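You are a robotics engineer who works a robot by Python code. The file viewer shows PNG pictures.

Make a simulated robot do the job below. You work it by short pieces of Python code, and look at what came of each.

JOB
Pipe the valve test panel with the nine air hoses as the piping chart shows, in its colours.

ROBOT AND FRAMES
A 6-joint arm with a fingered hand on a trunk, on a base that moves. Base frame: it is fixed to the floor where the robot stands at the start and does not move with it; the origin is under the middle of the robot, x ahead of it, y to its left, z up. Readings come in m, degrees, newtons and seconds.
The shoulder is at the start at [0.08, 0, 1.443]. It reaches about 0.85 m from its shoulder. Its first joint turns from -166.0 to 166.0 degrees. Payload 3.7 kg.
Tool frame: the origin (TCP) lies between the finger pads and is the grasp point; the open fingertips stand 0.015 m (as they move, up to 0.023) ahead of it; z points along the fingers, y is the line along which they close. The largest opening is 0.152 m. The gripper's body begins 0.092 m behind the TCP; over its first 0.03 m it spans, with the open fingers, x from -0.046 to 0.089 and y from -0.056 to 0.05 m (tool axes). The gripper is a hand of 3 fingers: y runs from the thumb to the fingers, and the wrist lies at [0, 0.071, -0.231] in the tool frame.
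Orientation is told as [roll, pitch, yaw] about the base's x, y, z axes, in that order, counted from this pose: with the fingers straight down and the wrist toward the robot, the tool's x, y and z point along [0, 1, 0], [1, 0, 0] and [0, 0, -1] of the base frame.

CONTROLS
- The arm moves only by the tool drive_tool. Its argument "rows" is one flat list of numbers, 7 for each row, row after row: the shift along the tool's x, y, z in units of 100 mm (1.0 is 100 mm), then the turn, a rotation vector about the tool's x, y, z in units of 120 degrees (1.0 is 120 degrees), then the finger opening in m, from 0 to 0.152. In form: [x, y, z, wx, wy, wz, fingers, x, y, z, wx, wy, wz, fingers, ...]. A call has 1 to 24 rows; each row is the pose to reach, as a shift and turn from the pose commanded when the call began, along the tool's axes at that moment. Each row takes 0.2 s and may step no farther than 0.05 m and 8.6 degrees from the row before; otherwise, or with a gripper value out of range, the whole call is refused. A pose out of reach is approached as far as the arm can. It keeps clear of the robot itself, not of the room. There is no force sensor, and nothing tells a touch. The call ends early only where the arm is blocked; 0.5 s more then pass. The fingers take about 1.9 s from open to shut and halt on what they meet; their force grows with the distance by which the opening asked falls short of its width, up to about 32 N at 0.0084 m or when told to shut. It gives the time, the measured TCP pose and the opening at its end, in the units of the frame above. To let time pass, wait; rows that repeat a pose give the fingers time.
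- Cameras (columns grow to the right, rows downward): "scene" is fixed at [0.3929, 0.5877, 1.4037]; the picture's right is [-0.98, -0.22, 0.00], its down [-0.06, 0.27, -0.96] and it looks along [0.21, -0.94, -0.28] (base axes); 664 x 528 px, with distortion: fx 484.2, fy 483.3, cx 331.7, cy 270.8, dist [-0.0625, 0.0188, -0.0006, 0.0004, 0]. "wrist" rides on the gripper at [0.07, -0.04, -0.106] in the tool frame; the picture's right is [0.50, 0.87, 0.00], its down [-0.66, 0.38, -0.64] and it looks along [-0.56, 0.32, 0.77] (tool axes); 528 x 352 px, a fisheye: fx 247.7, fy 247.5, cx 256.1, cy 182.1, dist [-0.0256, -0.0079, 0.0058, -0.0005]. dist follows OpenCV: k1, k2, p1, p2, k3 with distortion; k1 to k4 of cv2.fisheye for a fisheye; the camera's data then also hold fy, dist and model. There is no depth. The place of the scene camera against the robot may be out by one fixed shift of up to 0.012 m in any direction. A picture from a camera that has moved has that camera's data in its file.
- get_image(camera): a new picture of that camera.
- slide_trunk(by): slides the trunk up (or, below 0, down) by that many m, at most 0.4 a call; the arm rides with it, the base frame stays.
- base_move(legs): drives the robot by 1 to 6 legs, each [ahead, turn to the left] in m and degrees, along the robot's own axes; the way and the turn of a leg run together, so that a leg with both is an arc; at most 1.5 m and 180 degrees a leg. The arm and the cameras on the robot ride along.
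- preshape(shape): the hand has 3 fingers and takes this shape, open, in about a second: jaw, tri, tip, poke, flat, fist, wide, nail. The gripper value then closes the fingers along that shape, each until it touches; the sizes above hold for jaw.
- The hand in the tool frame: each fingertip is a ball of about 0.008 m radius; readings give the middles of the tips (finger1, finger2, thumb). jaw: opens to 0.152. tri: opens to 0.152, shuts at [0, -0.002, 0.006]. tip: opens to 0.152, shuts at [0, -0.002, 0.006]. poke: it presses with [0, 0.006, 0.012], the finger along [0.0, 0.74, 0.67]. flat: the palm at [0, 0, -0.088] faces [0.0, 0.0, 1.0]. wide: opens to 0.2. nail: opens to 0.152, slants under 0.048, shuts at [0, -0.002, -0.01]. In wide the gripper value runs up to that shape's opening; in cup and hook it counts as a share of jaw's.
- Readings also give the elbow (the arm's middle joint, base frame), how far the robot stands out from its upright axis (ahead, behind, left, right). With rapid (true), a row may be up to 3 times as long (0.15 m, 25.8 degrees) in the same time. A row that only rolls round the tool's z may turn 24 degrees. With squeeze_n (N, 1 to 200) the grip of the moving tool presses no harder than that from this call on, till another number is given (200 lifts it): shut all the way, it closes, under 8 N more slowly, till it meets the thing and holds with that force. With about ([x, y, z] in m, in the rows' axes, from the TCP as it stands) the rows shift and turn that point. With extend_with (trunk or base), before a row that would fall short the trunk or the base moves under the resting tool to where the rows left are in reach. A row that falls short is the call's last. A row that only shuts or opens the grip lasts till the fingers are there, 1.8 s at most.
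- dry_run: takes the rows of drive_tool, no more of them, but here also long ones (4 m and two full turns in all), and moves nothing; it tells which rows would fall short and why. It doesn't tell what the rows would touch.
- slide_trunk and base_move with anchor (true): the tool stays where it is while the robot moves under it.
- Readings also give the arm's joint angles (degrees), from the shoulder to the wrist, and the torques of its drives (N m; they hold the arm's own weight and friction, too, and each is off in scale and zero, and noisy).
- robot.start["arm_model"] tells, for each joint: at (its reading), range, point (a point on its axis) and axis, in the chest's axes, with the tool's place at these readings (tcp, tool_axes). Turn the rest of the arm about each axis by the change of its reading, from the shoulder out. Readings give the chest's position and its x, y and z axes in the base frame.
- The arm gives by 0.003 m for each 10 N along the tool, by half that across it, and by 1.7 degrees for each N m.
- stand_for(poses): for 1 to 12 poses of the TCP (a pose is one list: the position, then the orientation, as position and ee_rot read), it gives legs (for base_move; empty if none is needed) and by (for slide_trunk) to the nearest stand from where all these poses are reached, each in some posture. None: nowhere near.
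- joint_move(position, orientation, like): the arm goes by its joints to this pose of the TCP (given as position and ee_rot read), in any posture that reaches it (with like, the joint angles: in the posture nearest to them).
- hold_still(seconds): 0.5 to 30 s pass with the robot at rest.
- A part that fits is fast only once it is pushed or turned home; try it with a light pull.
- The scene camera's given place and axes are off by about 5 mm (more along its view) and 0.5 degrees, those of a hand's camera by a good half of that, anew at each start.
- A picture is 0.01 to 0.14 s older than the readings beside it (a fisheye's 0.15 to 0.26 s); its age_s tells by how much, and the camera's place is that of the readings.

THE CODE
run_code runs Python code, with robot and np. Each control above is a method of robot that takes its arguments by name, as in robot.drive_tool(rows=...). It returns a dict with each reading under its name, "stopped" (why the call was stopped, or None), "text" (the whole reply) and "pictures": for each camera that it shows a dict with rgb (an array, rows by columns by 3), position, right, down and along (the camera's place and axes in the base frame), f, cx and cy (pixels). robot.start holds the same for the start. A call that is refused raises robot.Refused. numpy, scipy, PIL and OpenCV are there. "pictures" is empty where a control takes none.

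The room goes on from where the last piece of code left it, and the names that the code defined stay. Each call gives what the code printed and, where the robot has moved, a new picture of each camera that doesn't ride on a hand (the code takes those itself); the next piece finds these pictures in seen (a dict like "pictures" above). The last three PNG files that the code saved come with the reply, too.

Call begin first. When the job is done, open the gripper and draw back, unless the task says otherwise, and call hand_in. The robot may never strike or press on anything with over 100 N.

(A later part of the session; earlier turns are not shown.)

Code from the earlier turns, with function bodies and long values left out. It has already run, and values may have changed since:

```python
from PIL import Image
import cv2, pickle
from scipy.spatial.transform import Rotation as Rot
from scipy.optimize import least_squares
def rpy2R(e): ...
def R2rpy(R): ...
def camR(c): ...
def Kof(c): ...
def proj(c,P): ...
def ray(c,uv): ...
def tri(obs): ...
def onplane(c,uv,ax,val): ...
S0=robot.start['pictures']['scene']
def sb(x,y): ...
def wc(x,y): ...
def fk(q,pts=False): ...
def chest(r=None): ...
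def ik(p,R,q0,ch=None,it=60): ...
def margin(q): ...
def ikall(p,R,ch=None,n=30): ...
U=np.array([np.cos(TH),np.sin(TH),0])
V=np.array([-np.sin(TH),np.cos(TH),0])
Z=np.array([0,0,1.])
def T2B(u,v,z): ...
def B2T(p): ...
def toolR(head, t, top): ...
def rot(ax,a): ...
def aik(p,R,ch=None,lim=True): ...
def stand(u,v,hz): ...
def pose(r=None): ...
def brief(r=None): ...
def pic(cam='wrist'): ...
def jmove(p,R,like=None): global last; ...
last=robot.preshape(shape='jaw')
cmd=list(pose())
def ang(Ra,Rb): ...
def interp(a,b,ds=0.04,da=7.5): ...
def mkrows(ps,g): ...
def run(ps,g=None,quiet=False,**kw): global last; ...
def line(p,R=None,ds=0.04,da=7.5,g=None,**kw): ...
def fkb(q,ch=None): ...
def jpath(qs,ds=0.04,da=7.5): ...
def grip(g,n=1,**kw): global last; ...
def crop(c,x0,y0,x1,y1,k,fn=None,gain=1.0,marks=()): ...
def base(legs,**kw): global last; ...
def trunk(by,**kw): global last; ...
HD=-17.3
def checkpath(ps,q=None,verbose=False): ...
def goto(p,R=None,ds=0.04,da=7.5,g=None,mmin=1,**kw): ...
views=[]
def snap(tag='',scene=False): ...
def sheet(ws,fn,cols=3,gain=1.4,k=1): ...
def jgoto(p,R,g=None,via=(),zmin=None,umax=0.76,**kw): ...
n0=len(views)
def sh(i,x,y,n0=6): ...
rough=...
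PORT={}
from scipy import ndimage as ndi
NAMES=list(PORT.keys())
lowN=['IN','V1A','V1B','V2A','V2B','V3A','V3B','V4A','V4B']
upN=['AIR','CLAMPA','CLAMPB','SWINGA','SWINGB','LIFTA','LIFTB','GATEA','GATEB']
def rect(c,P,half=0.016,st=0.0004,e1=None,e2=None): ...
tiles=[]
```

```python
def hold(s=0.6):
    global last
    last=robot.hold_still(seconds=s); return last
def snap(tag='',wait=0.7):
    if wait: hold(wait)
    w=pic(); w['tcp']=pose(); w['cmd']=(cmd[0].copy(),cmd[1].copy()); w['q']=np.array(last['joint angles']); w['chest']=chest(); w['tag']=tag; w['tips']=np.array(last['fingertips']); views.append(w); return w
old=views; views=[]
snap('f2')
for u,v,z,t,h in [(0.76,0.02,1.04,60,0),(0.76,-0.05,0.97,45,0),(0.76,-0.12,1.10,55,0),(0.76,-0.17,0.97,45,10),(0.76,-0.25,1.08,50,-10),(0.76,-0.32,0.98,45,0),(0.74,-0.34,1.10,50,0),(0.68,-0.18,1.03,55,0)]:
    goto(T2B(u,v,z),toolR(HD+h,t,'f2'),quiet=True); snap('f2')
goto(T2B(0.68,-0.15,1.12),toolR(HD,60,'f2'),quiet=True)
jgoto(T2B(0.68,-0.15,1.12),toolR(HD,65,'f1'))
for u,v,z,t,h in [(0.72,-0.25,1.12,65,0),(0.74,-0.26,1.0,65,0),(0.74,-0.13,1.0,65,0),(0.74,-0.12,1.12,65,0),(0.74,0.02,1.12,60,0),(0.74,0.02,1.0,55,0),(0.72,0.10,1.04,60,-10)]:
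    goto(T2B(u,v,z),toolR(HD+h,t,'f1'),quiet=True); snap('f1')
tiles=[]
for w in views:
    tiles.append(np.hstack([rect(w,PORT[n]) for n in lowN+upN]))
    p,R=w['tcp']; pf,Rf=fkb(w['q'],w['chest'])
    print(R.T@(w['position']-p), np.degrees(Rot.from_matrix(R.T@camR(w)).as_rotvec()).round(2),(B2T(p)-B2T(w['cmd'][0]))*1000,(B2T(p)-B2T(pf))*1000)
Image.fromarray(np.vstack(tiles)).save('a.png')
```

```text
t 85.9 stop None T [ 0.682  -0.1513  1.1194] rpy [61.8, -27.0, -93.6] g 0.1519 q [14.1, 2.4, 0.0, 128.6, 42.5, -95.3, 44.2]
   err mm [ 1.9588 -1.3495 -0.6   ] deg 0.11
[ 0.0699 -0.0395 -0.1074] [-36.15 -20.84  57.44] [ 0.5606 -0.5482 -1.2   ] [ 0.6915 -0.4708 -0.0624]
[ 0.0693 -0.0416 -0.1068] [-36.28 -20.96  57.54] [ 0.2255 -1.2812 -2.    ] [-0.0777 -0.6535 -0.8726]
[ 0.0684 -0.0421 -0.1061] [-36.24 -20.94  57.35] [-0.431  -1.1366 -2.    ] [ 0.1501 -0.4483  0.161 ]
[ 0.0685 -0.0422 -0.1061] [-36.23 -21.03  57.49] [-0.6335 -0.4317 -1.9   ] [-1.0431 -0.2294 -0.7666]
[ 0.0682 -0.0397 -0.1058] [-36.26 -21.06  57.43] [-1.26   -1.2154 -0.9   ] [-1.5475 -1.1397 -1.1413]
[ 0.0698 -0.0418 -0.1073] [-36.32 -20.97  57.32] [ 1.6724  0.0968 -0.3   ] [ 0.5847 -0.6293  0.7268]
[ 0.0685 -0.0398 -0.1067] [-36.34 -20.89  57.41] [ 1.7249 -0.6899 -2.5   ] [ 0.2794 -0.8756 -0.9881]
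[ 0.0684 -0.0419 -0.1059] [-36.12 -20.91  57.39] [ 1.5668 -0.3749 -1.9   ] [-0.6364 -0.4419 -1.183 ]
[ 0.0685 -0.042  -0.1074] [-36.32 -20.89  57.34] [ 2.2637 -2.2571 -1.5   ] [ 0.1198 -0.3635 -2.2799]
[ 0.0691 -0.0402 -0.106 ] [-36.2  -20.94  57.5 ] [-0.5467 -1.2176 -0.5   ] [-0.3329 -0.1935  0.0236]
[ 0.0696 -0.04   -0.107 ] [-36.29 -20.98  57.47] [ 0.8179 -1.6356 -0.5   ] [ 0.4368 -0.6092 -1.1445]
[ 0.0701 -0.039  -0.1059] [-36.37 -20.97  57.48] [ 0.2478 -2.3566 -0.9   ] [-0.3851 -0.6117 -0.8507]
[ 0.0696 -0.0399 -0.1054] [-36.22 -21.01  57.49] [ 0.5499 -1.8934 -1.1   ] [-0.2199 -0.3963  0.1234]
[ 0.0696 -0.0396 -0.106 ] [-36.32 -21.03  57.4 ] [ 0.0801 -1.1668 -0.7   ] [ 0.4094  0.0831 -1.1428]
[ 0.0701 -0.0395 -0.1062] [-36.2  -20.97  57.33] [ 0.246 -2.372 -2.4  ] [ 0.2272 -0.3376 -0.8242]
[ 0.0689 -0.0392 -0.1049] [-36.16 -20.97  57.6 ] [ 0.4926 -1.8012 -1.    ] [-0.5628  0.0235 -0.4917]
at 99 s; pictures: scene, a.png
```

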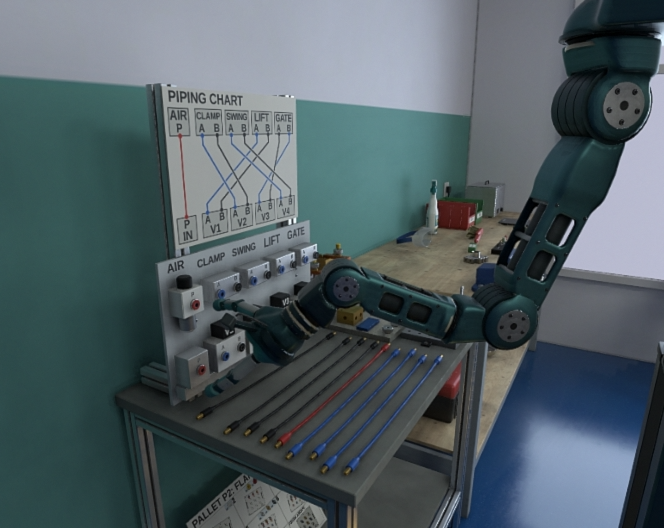

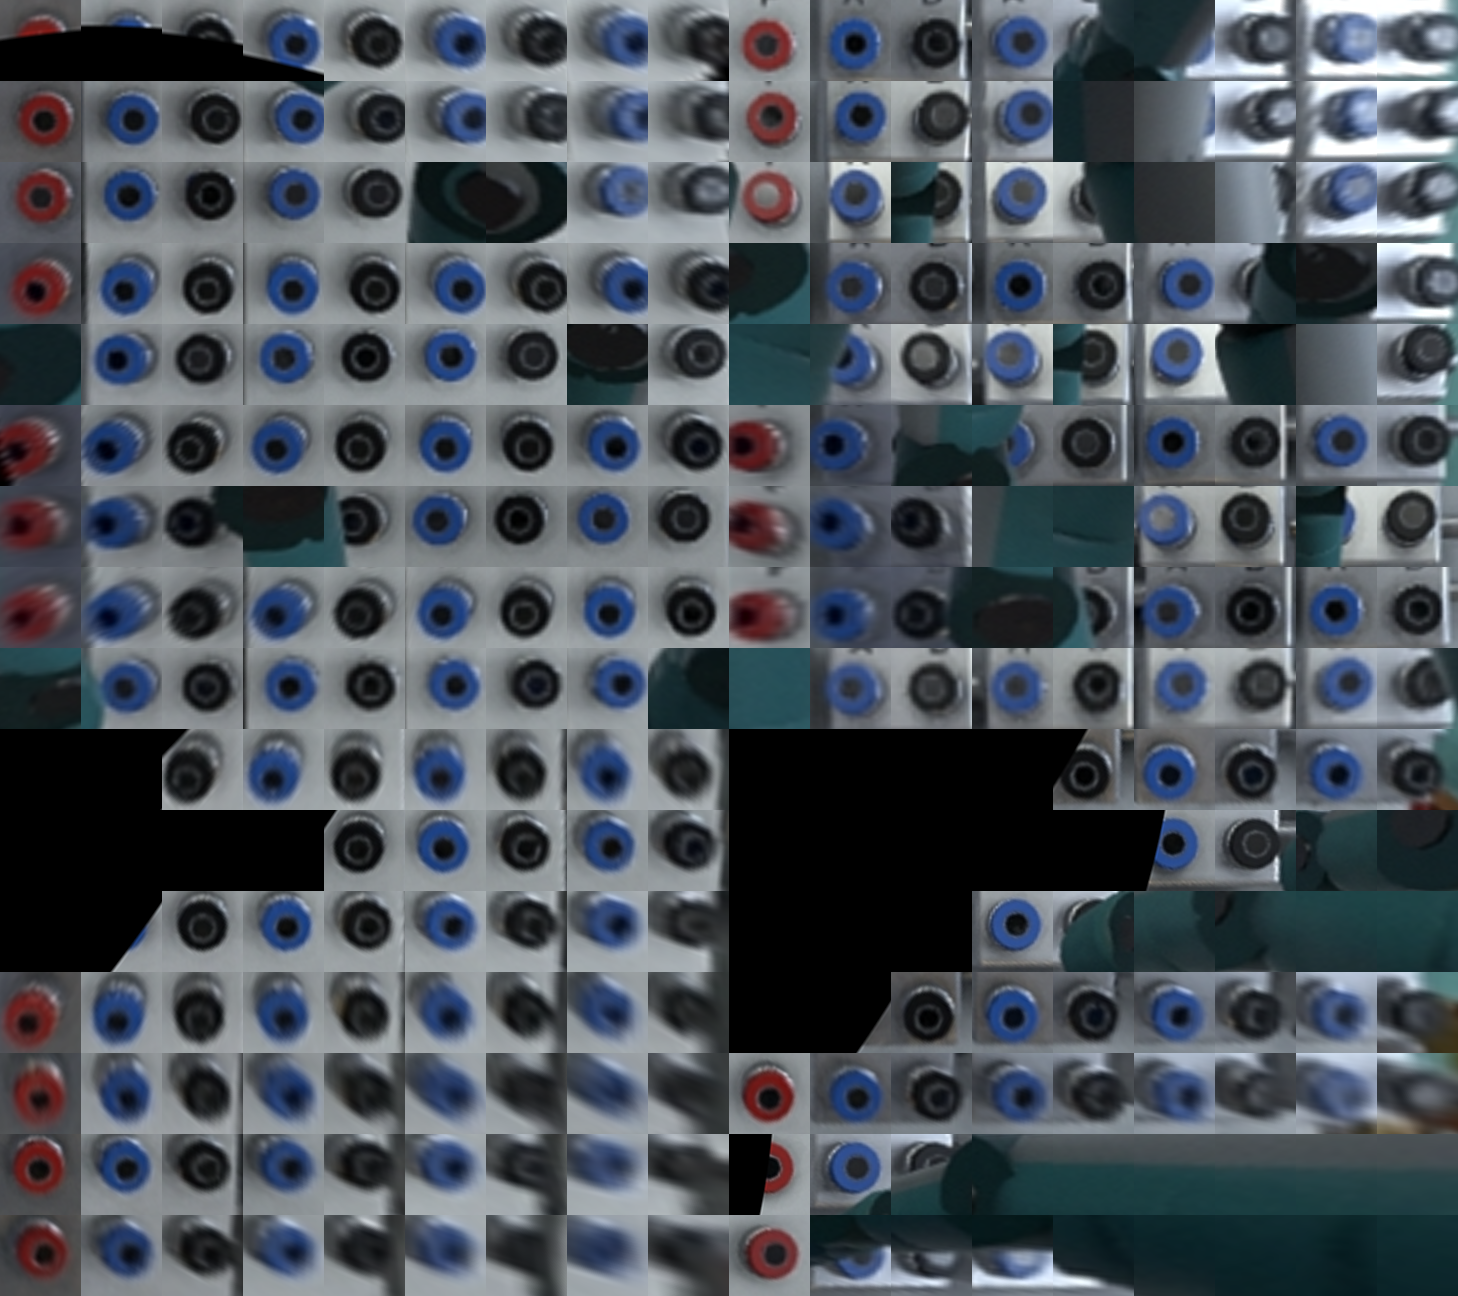

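```python
def portcol(n): return 'r' if n in('IN','AIR') else ('b' if n[-1]=='A' else 'k')
_st=0.0004; _g=np.arange(-26,27)*_st; _r=np.hypot(*np.meshgrid(_g,_g))
def _sm(r0,w=0.0007): return 1/(1+np.exp((_r-r0)/w*2))
def port_template(col,rmax=0.0104):
    hole=_sm(0.0040); ring=_sm(0.0098)-hole; out=1-_sm(0.0098)
    thin=np.exp(-((_r-0.0047)/0.0009)**2)
    return hole,ring,out,thin
_H,_RG,_O,_TN=port_template('b')
def findport(c,P,col,srch=0.006,rmax=None):
    half=26*_st+srch; n=int(round(srch/_st)); half=(26+n)*_st
    im=rect(c,P,half,_st).astype(np.float32)
    if (im.sum(2)==0).mean()>0.08: return None
    if col=='b': f=im[...,2]-im[...,0]; t=_RG; m=_r<0.0104
    elif col=='r': f=im[...,0]-im[...,1]; t=_RG; m=_r<0.0104
    else: f=im.mean(2); t=_O*1.0+0.35*_TN; m=_r<0.0104
    sc=cv2.matchTemplate(f,t.astype(np.float32),cv2.TM_CCOEFF_NORMED,mask=m.astype(np.float32))
    sc=np.nan_to_num(sc,nan=-1,posinf=-1,neginf=-1)
    j,i=np.unravel_index(sc.argmax(),sc.shape); s0=sc[j,i]
    # refine by radial symmetry of the inner part
    m2=_r<0.0075; rb=_r[m2]; Bs=np.array([np.exp(-((rb-r0)/0.0008)**2) for r0 in np.arange(0,0.008,0.0008)]).T; Pm=Bs@np.linalg.pinv(Bs)
    yy,xx=np.nonzero(m2)
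    def res(x):
        v=np.stack([ndi.map_coordinates(im[...,k],[yy+x[1],xx+x[0]],order=1,mode='nearest') for k in range(3)],1)
        return (v-Pm@v).ravel()
    o=least_squares(res,[i+0.01,j+0.01],diff_step=None,x_scale=1.0,jac=lambda x:np.stack([(res(x+d)-res(x-d))/0.6 for d in(np.array([.3,0]),np.array([0,.3]))],1))
    v=np.stack([ndi.map_coordinates(im[...,k],[yy+o.x[1],xx+o.x[0]],order=1,mode='nearest') for k in range(3)],1)
    q=1-(o.fun**2).sum()/max(((v-v.mean(0))**2).sum(),1e-6)
    if np.hypot(o.x[0]-i,o.x[1]-j)>4: return None
    Q=P-V*(o.x[0]-n)*_st-Z*(o.x[1]-n)*_st
    return proj(c,Q)[0],float(s0),float(q),Q
obs=[]
for vi,w in enumerate(views):
    out=[]
    for n in NAMES:
        d=PORT[n]-w['position']; D=np.linalg.norm(d); uv=proj(w,PORT[n])[0]
        if d@U/D<0.66 or not(12<uv[0]<516 and 12<uv[1]<340): continue
        r=findport(w,PORT[n],portcol(n))
        if r and r[1]>0.7 and r[2]>0.55: obs.append((vi,n,r[0])); out.append('%s %.2f/%.2f'%(n,r[1],r[2]))
    print(vi,out)
```

```text
0 ['V2B 0.81/0.80', 'SWINGA 0.89/0.97', 'CLAMPB 0.87/0.90', 'CLAMPA 0.89/0.98', 'AIR 0.89/0.95']
1 ['V1B 0.86/0.90', 'V1A 0.87/0.98', 'IN 0.86/0.96', 'SWINGA 0.76/0.97', 'CLAMPA 0.88/0.98', 'AIR 0.87/0.90']
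2 ['V2B 0.84/0.90', 'V2A 0.88/0.97', 'V1B 0.89/0.91', 'V1A 0.88/0.97', 'IN 0.87/0.96', 'SWINGA 0.88/0.90', 'CLAMPA 0.87/0.94', 'AIR 0.82/0.85']
3 ['V3A 0.84/0.97', 'V2B 0.81/0.94', 'V2A 0.84/0.97', 'V1B 0.84/0.90', 'V1A 0.83/0.96', 'IN 0.83/0.94', 'LIFTA 0.86/0.98', 'SWINGB 0.84/0.82', 'SWINGA 0.87/0.98', 'CLAMPB 0.84/0.91', 'CLAMPA 0.84/0.95']
4 ['V4B 0.73/0.82', 'V3B 0.84/0.93', 'V3A 0.88/0.97', 'V2B 0.92/0.92', 'V2A 0.87/0.96', 'V1B 0.86/0.94', 'V1A 0.84/0.97', 'LIFTA 0.87/0.96', 'SWINGA 0.83/0.86']
5 ['V4B 0.79/0.90', 'V4A 0.86/0.97', 'V3B 0.86/0.89', 'V3A 0.85/0.96', 'V2B 0.80/0.89', 'V2A 0.82/0.97', 'V1B 0.80/0.90', 'V1A 0.75/0.94', 'GATEA 0.86/0.97', 'LIFTB 0.84/0.81', 'LIFTA 0.86/0.98', 'SWINGB 0.80/0.91', 'CLAMPA 0.79/0.96']
6 ['V4B 0.87/0.90', 'V4A 0.86/0.96', 'V3B 0.93/0.93', 'V3A 0.86/0.97', 'LIFTB 0.83/0.88', 'LIFTA 0.81/0.79']
7 ['V4B 0.85/0.88', 'V4A 0.86/0.96', 'V3B 0.85/0.92', 'V3A 0.83/0.97', 'V2B 0.88/0.85', 'V2A 0.74/0.93', 'GATEB 0.84/0.88', 'GATEA 0.87/0.97', 'LIFTB 0.88/0.84', 'LIFTA 0.85/0.95', 'CLAMPB 0.76/0.67']
8 ['V4A 0.91/0.97', 'V3B 0.89/0.91', 'V3A 0.92/0.98', 'V2B 0.90/0.89', 'V2A 0.90/0.97', 'V1B 0.91/0.88', 'V1A 0.86/0.96', 'GATEA 0.91/0.96', 'LIFTB 0.78/0.90', 'LIFTA 0.92/0.94', 'SWINGB 0.80/0.79', 'SWINGA 0.90/0.93', 'CLAMPB 0.82/0.93', 'CLAMPA 0.89/0.93']
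9 ['GATEA 0.88/0.97', 'LIFTB 0.78/0.92', 'LIFTA 0.87/0.97']
10 ['V4A 0.84/0.96', 'V3B 0.82/0.82', 'V3A 0.85/0.97', 'V2B 0.87/0.90']
11 ['V3A 0.86/0.94', 'V2B 0.84/0.88', 'V2A 0.86/0.97', 'V1B 0.88/0.93', 'SWINGA 0.87/0.97']
12 ['LIFTA 0.86/0.96', 'SWINGB 0.79/0.82', 'SWINGA 0.85/0.97', 'CLAMPB 0.82/0.93']
13 ['CLAMPB 0.72/0.85', 'CLAMPA 0.87/0.97', 'AIR 0.85/0.95']
14 ['V1A 0.85/0.95', 'IN 0.85/0.95', 'CLAMPA 0.86/0.98']
15 ['IN 0.85/0.88', 'AIR 0.86/0.97']
at 99 s; pictures: none, as the robot has not moved
```

```python
CP0=np.array([0.07,-0.04,-0.106]); 
CR0=Rot.from_matrix([w['tcp'][1].T@camR(w) for w in views+old]).mean().as_matrix()
print(np.mean([w['tcp'][1].T@(w['position']-w['tcp'][0]) for w in views+old],0),CR0)
def fused(w):
    p1,R1=w['tcp']; R2=camR(w)@CR0.T; R=Rot.from_matrix([R1,R2]).mean().as_matrix(); p2=np.array(w['position'])-R@CP0
    return (p1+p2)/2,R
def mkcam(p,R,cp,cR,w):
    M=R@cR; c=dict(w); c.update(position=p+R@cp,right=M[:,0],down=M[:,1],along=M[:,2]); return c
F=[fused(w) for w in views]; nv=len(views); ni={n:i for i,n in enumerate(NAMES)}
byv=[[o for o in obs if o[0]==vi] for vi in range(nv)]
def unpack(x): return x[:6],x[6:60].reshape(18,3),x[60:].reshape(nv,6)
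def resid(x):
    h,P,d=unpack(x); cp=CP0+h[:3]; cR=CR0@Rot.from_rotvec(h[3:]).as_matrix(); r=[]
    for vi in range(nv):
        c=mkcam(F[vi][0]+d[vi,:3],F[vi][1]@Rot.from_rotvec(d[vi,3:]).as_matrix(),cp,cR,views[vi])
        r.append(((proj(c,P[[ni[o[1]] for o in byv[vi]]])-np.array([o[2] for o in byv[vi]]))/0.2).ravel())
    r+= [d[:,:3].ravel()/0.0005,d[:,3:].ravel()/np.radians(0.08),h[:3]/0.003,h[3:]/np.radians(0.4),(P-np.array([PORT[n] for n in NAMES])).ravel()/0.01]
    return np.concatenate(r)
x0=np.r_[np.zeros(6),np.array([PORT[n] for n in NAMES]).ravel(),np.zeros(nv*6)]
o=least_squares(resid,x0,loss='soft_l1',f_scale=2,x_scale=0.001)
h,P,d=unpack(o.x); rr=resid(o.x)[:2*len(obs)]*0.2
print('px rms',np.sqrt((rr**2).mean()),np.abs(rr).max()); print('mount',h[:3]*1000,np.degrees(h[3:]))
cov=np.linalg.inv(o.jac.T@o.jac); print('sd',np.sqrt(np.diag(cov))[:12]*1000)
for n in lowN+upN: print(n,B2T(P[ni[n]]))
print('view corr rms',d[:,:3].std(0)*1000,np.degrees(d[:,3:].std(0)))
```

```text
[ 0.0694 -0.0406 -0.1064] [[ 0.5001 -0.6627 -0.5575]
 [ 0.866   0.383   0.3216]
 [ 0.0004 -0.6436  0.7654]]
px rms 0.06881729154800151 0.473316066620896
mount [-1.6178  0.471   4.1446] [-0.2561  0.0818  0.3024]
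sd [0.4147 0.3013 1.1    1.4384 1.2293 1.1304 1.0177 0.637  0.7785 0.9886 0.5365 0.7492]
IN [0.8564 0.0565 0.9447]
V1A [ 0.8563 -0.0149  0.9447]
V1B [ 0.8563 -0.0667  0.9447]
V2A [ 0.8563 -0.1198  0.9448]
V2B [ 0.8562 -0.1716  0.9447]
V3A [ 0.8562 -0.2247  0.9448]
V3B [ 0.856  -0.2765  0.9448]
V4A [ 0.8558 -0.3296  0.9449]
V4B [ 0.8558 -0.3813  0.9449]
AIR [0.8563 0.0565 1.0846]
CLAMPA [ 0.8565 -0.0148  1.0845]
CLAMPB [ 0.8564 -0.0664  1.0845]
SWINGA [ 0.8563 -0.1197  1.0846]
SWINGB [ 0.8561 -0.1713  1.0846]
LIFTA [ 0.8558 -0.2245  1.0847]
LIFTB [ 0.8559 -0.2762  1.0845]
GATEA [ 0.8555 -0.3294  1.0847]
GATEB [ 0.8602 -0.3821  1.0843]
view corr rms [0.3282 0.4306 0.3338] [0.0257 0.0174 0.0322]
at 99 s; pictures: none, as the robot has not moved
```

```python
CP=CP0+h[:3]; CRm=CR0@Rot.from_rotvec(h[3:]).as_matrix()
for i in range(9):
    v=0.0565 if i==0 else -0.0148-0.1049*((i-1)//2)-0.0518*((i-1)%2)
    u=0.8564+0.0016*v
    PORT[lowN[i]]=T2B(u,v,0.9448); PORT[upN[i]]=T2B(u,v,1.0846)
def calcam(w):
    if 'raw' in w: return w
    p,R=fused(w); c=mkcam(p,R,CP,CRm,w); c['raw']=w; c['tool']=(p,R); return c
survey=[calcam(w) for w in views]; views=[]
def snap(tag='',wait=0.7):
    if wait: hold(wait)
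    w=pic(); w['tcp']=pose(); w['cmd']=(cmd[0].copy(),cmd[1].copy()); w['q']=np.array(last['joint angles']); w['tag']=tag; w['tips']=np.array(last['fingertips']); w['g']=last['grip_width']
    c=calcam(w); views.append(c); return c
crop(S0,170,230,330,390,7,'a.png',1.3,proj(S0,[PORT[n] for n in NAMES]))
goto(T2B(0.66,0.0,1.08),toolR(HD,60,'f1'),quiet=True)
jgoto(T2B(0.64,0.0,1.0),toolR(HD+90,30,'f2'))
snap()
for u,v,z,t in [(0.58,0.05,0.96,20),(0.66,0.05,0.95,20),(0.70,0.09,0.97,10)]:
    goto(T2B(u,v,z),toolR(HD+90,t,'f2'),quiet=True); snap()
sheet(views,'b.png',2)
```

```text
t 107.0 stop None T [ 0.6402 -0.0017  0.9993] rpy [-26.5, -14.7, 136.5] g 0.1519 q [-9.3, 13.8, 0.0, 105.3, 0.8, -84.8, -131.0]
   err mm [ 0.1684 -1.7072 -0.7   ] deg 0.45
at 114 s; pictures: scene, a.png, b.png
```

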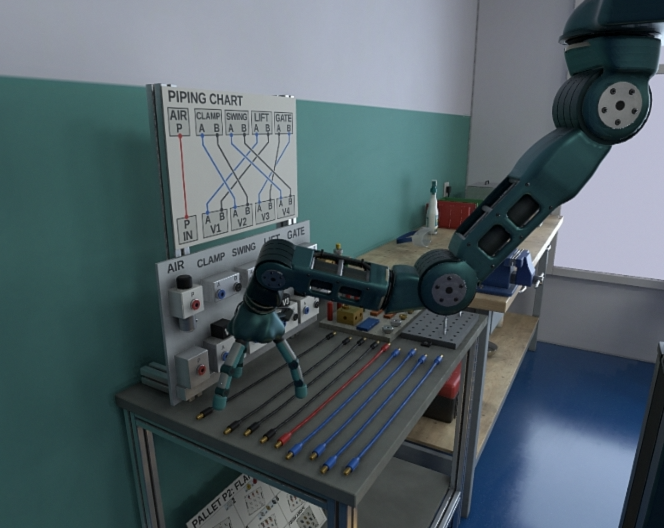

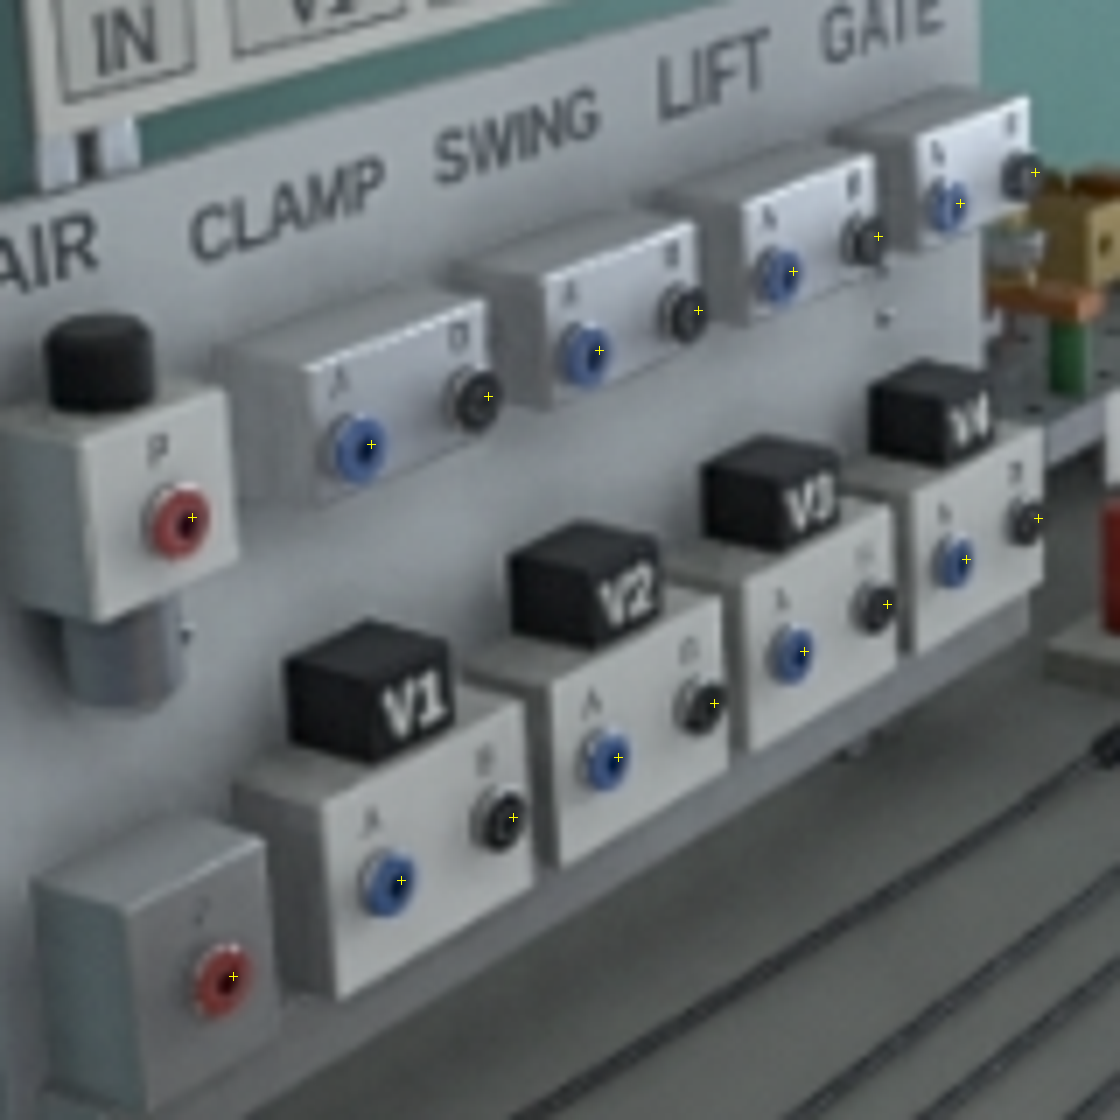

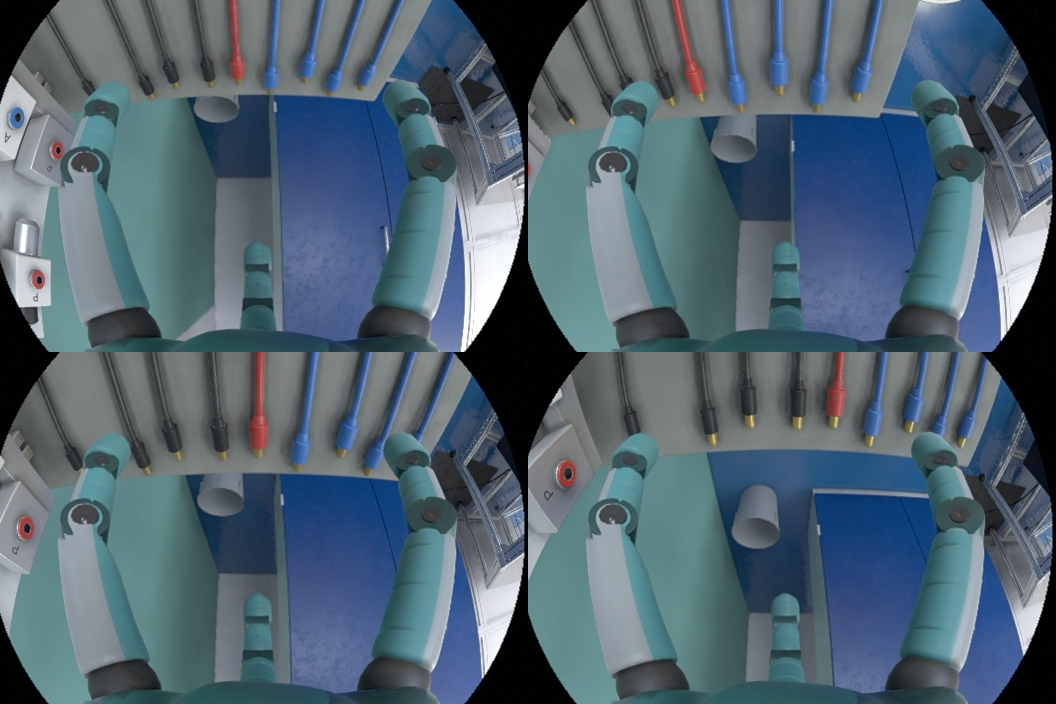

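```python
so=[]
for n in NAMES:
    r=findport(S0,PORT[n]+0*U,portcol(n),srch=0.008)
    if r: so.append((n,r[0],r[1],r[2]))
print([(a[0],round(a[2],2),round(a[3],2)) for a in so])
so=[a for a in so if a[3]>0.8 and a[2]>0.6]
def scam(x,S=S0):
    M=camR(S0)@Rot.from_rotvec(x[3:]).as_matrix(); c=dict(S); c.update(position=S0['position']+x[:3],right=M[:,0],down=M[:,1],along=M[:,2]); return c
o=least_squares(lambda x:np.r_[((proj(scam(x),[PORT[a[0]] for a in so])-np.array([a[1] for a in so]))/0.15).ravel(),x[:3]/0.007,x[3:]/np.radians(0.5)],np.zeros(6),x_scale=0.001,loss='soft_l1')
SX=o.x; print(SX[:3]*1000,np.degrees(SX[3:]),(o.fun[:-6]*0.15).round(2))
def scene(): return scam(SX,pic('scene'))
goto(T2B(0.58,0.06,0.95),toolR(HD+90,-10,'f2'),quiet=True,g=0.10); grip(0.10); snap()
goto(T2B(0.56,0.06,0.93),toolR(HD+90,-35,'f2'),quiet=True); snap()
def top(c,u0,u1,v0,v1,z,st=0.0005):
    # rows: u decreasing downward, columns: v decreasing to the right (as seen from above, robot at the bottom)
    a,b=np.meshgrid(np.arange(v1,v0,-st),np.arange(u1,u0,-st))
    P=b.reshape(-1,1)*U+a.reshape(-1,1)*V+z*Z
    uv=proj(c,P).astype(np.float32)
    return cv2.remap(c['rgb'],uv[:,0].reshape(a.shape),uv[:,1].reshape(a.shape),cv2.INTER_CUBIC)
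ims=[top(c,0.49,0.68,0.02,0.11,0.857,0.0002) for c in [views[1],views[4],views[5]]]
Image.fromarray(np.hstack(ims)).save('a.png')
sheet(views[4:],'b.png',2)
```

```text
[('V4B', 0.47, 0.0), ('V3B', 0.52, 0.1), ('V3A', 0.21, 0.79), ('V2B', 0.52, 0.27), ('V2A', 0.27, 0.88), ('V1B', 0.65, 0.11), ('V1A', 0.52, 0.86), ('IN', 0.66, 0.89), ('GATEA', 0.19, 0.79), ('LIFTB', 0.43, 0.44), ('LIFTA', 0.38, 0.82), ('SWINGB', 0.56, 0.44), ('SWINGA', 0.62, 0.9), ('CLAMPB', 0.67, 0.22), ('CLAMPA', 0.77, 0.95), ('AIR', 0.65, 0.88)]
[-2.2703 -1.0761  3.3929] [-0.0731 -0.0497 -0.0472] [ 0.01  0.03 -0.03  0.01  0.01  0.01  0.01 -0.05]
at 119 s; pictures: scene, a.png, b.png
```

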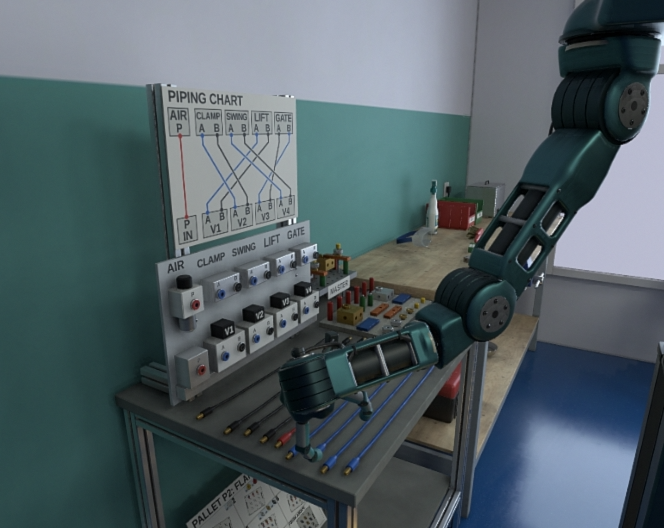

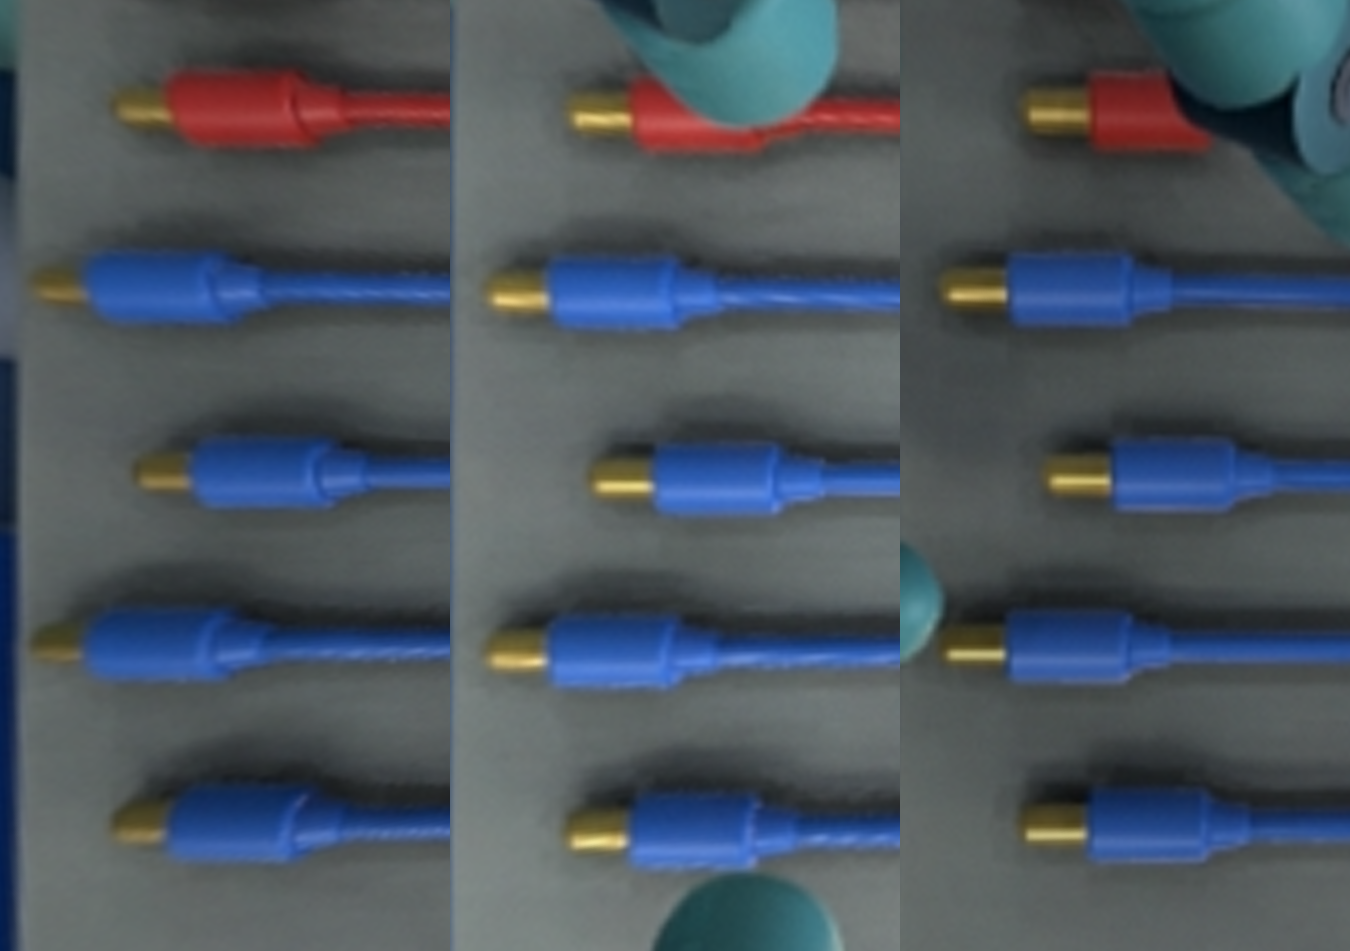

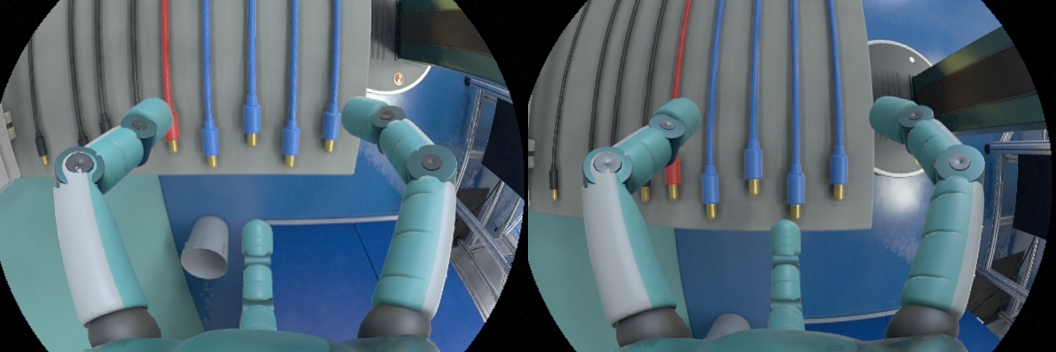

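```python
TOPANG={'th':-90,'f1':30,'f2':150}
def evec(top): a=np.radians(TOPANG[top]); return np.array([np.cos(a),np.sin(a),0])
def pinchT(top,r=0.0173): return -r/2*evec(top)+np.array([0,0,0.006])
def tcp_for(P,R,pt): return np.array(P)-R@pt
ZT=0.8505
Pg=T2B(0.515,0.059,ZT); R=toolR(HD+90,35,'f2')
goto(T2B(0.53,0.05,0.95),R,g=0.032,quiet=True); grip(0.032)
goto(tcp_for(Pg+0.03*Z,R,pinchT('f2')),R,ds=0.02)
w=snap(); s=scene()
def tipsB(r=None):
    r=r or last; p,R=pose(r); return np.array([p+R@np.array(t) for t in r['fingertips']])
print([B2T(t) for t in tipsB()])
crop(w,130,20,390,260,4,'a.png',1.3,proj(w,list(tipsB())+[T2B(0.515,0.086,0.8575),T2B(0.515,0.049,0.8575)]))
crop(s,280,370,420,500,7,'b.png',1.6,proj(s,list(tipsB())+[T2B(0.515,0.086,0.8575)]))
```

```text
t 122.7 stop None T [0.5161 0.0605 0.8894] rpy [-31.1, -16.7, 137.8] g 0.0319 q [-24.4, -7.6, 0.0, 105.0, -4.7, -61.9, -113.7]
   err mm [ 1.0551 -2.1455 -0.9763] deg 0.47
[array([0.4954, 0.0526, 0.8769]), array([0.516 , 0.0843, 0.8974]), array([0.5363, 0.0546, 0.8784])]
at 123 s; pictures: scene, a.png, b.png
```

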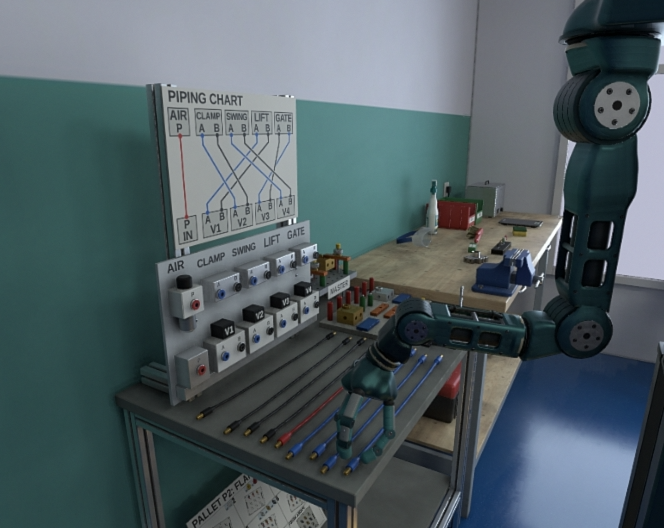

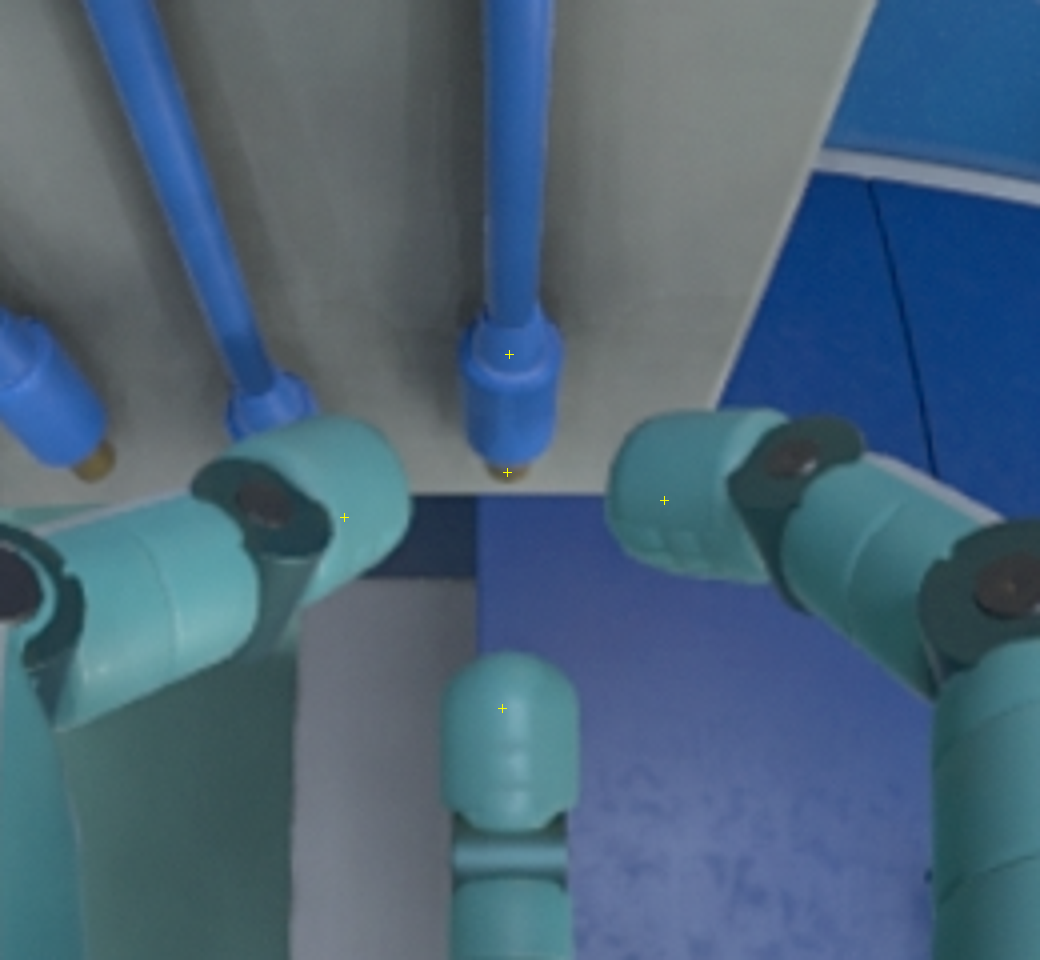

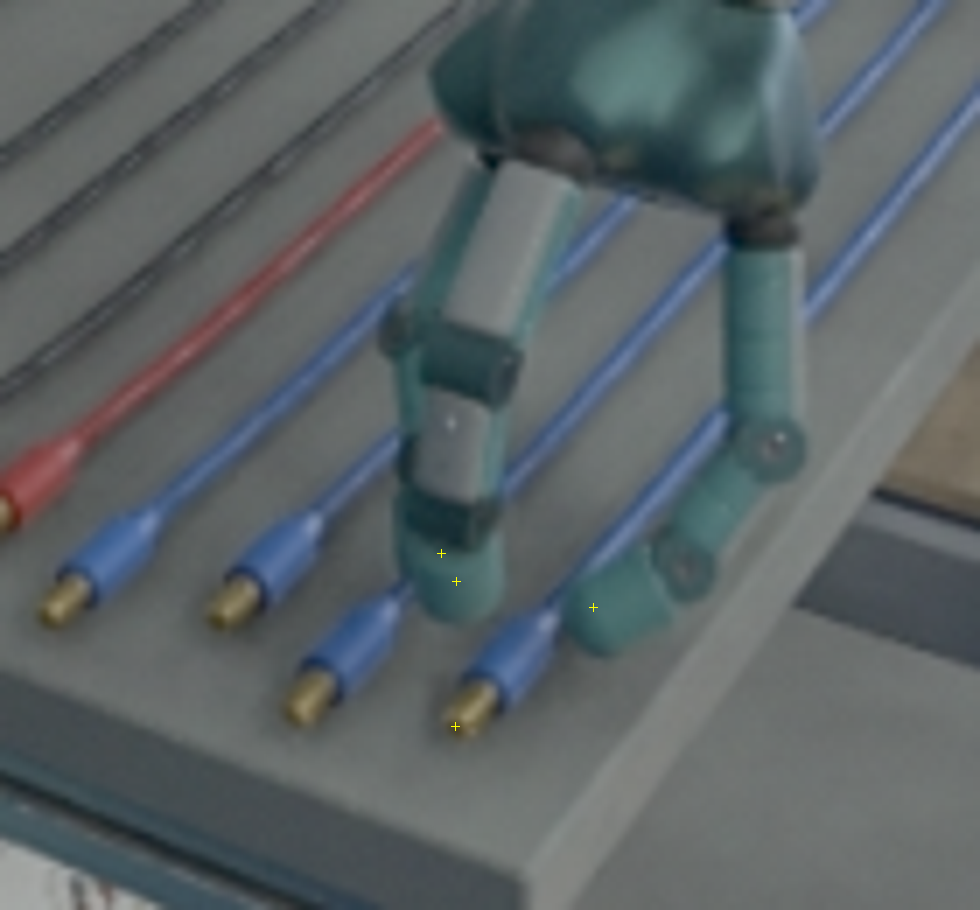

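```python
grip(0.027)
for hh in [0.018,0.015,0.013,0.012,0.011,0.010,0.009,0.008]:
    goto(tcp_for(Pg+hh*Z+0.0015*V-0.0007*U,R,pinchT('f2')),R,ds=0.005,quiet=True); hold(0.5)
    p,Rm=pose(); tb=tipsB()
    print(hh,((B2T(p)-B2T(cmd[0]))*1000).round(1),round(ang(Rm,cmd[1]),2),last['joint torques'],((tb[:,2]-ZT)*1000).round(1),last['grip_width'])
w=snap(); s=scene()
crop(w,130,20,390,260,4,'a.png',1.3,proj(w,list(tipsB())))
crop(s,280,370,420,500,7,'b.png',1.6,proj(s,list(tipsB())))
```

```text
0.018 [ 0.  -2.5 -0.8] 0.32 [-2.09, 3.13, 0.08, 5.04, 0.03, 0.62, 0.08] [16.4 34.9 16. ] 0.027
0.015 [ 0.8 -2.2 -1.8] 0.31 [-1.91, 3.02, -0.06, 5.22, 0.03, 0.67, 0.08] [12.4 30.8 12. ] 0.027
0.013 [-0.7 -1.3 -2.2] 0.39 [-2.02, 3.13, 0.15, 5.38, 0.03, 0.67, 0.1] [10.  28.3  9.6] 0.027
0.012 [-0.4 -1.3 -1.6] 0.35 [-2.27, 1.81, 0.26, 4.63, -0.07, 0.36, 0.05] [ 9.5 28.1  9. ] 0.0271
0.011 [ 1.6 -1.3 -1. ] 0.4 [-2.14, 1.9, 0.12, 3.97, -0.11, 0.37, 0.03] [ 9.1 27.6  8.6] 0.0275
0.01 [ 2.  -1.6  0.1] 0.48 [-2.04, 1.19, 0.13, 3.62, -0.17, 0.13, -0.11] [ 9.2 27.7  8.7] 0.0261
0.009 [ 1.6 -1.2  0.9] 0.47 [-2.17, 0.97, 0.06, 3.02, -0.25, 0.04, -0.09] [ 9.  27.6  8.6] 0.0275
0.008 [ 1.9 -1.3  1.7] 0.59 [-1.89, 0.9, 0.19, 2.24, -0.4, -0.13, -0.21] [ 8.7 27.4  8.4] 0.0275
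at 134 s; pictures: scene, a.png, b.png
```

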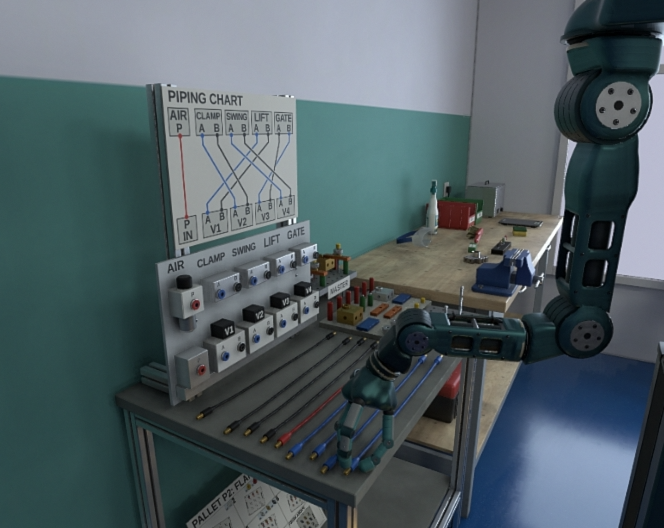

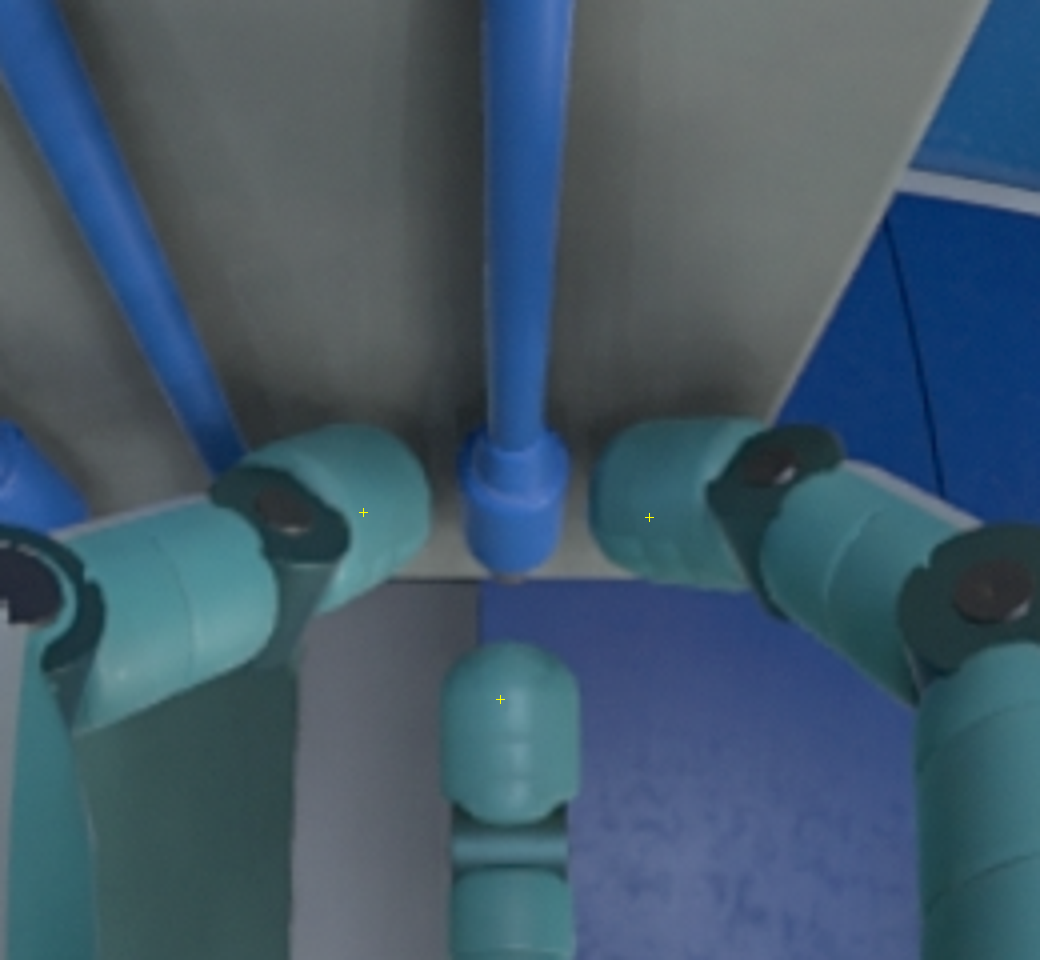

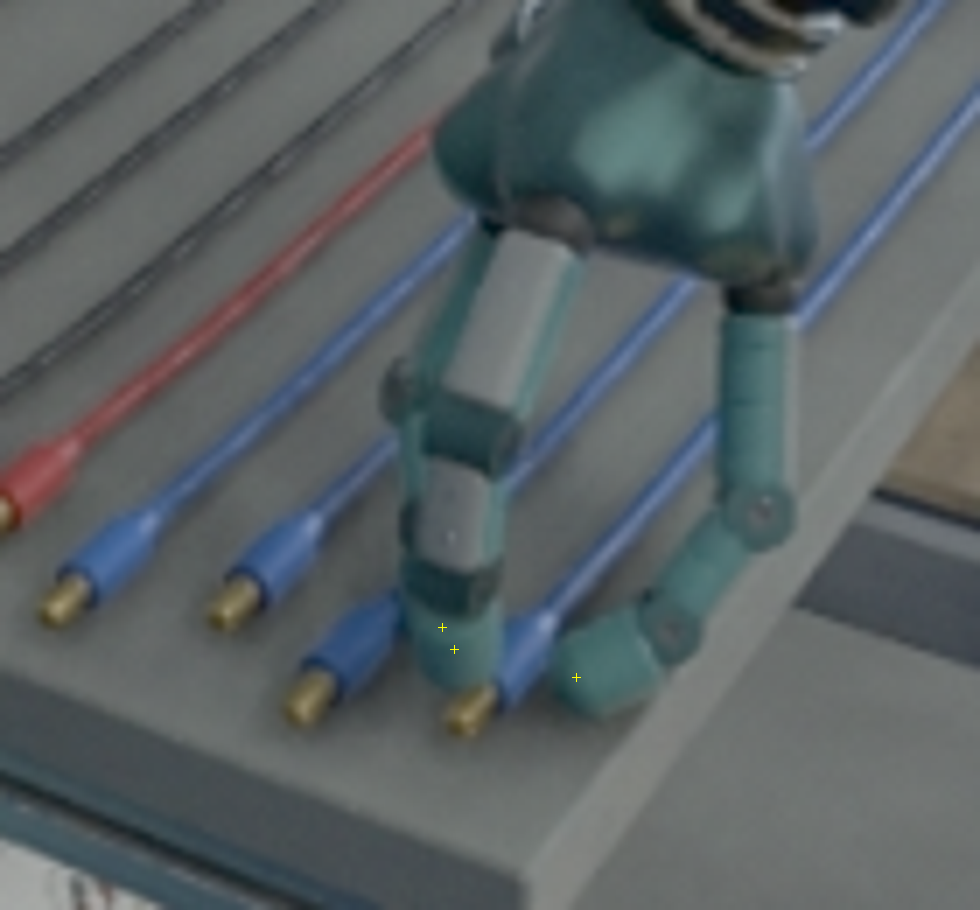

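```python
def tipsT(r=None): return np.array((r or last)['fingertips'])*1000
goto(tcp_for(Pg+0.011*Z+0.0015*V-0.0012*U,R,pinchT('f2')),R,ds=0.005,quiet=True)
grip(0.012,squeeze_n=12); hold(0.5); print(last['grip_width'],tipsT().tolist(),last['joint torques'])
w1=snap()
goto(cmd[0]+0.03*Z,ds=0.008); w2=snap(); print(last['grip_width'],tipsT().tolist(),last['joint torques'])
s=scene()
Image.fromarray(np.hstack([np.array(crop(a,180,60,340,240,5,None,1.3)) for a in(w1,w2)])).save('a.png')
crop(s,280,370,420,500,7,'b.png',1.6,proj(s,list(tipsB())))
```

```text
0.0148 [[12.5, 7.4, 5.7], [-6.6, 4.3, 2.4], [0.9, -13.2, 6.6]] [-2.08, 3.29, 0.14, 5.21, 0.07, 0.7, 0.1]
t 137.7 stop None T [0.514  0.0612 0.9007] rpy [-31.2, -16.5, 137.7] g 0.0136 q [-24.8, -7.8, 0.0, 107.6, -5.0, -64.3, -113.4]
   err mm [ 0.2454 -2.9098 -0.6763] deg 0.36
0.0112 [[10.9, 5.6, 5.3], [-10.6, 6.3, 4.4], [0.0, -13.100000000000001, 6.0]] [-2.05, 3.08, 0.02, 5.26, 0.02, 0.67, 0.13]
at 138 s; pictures: scene, a.png, b.png
```

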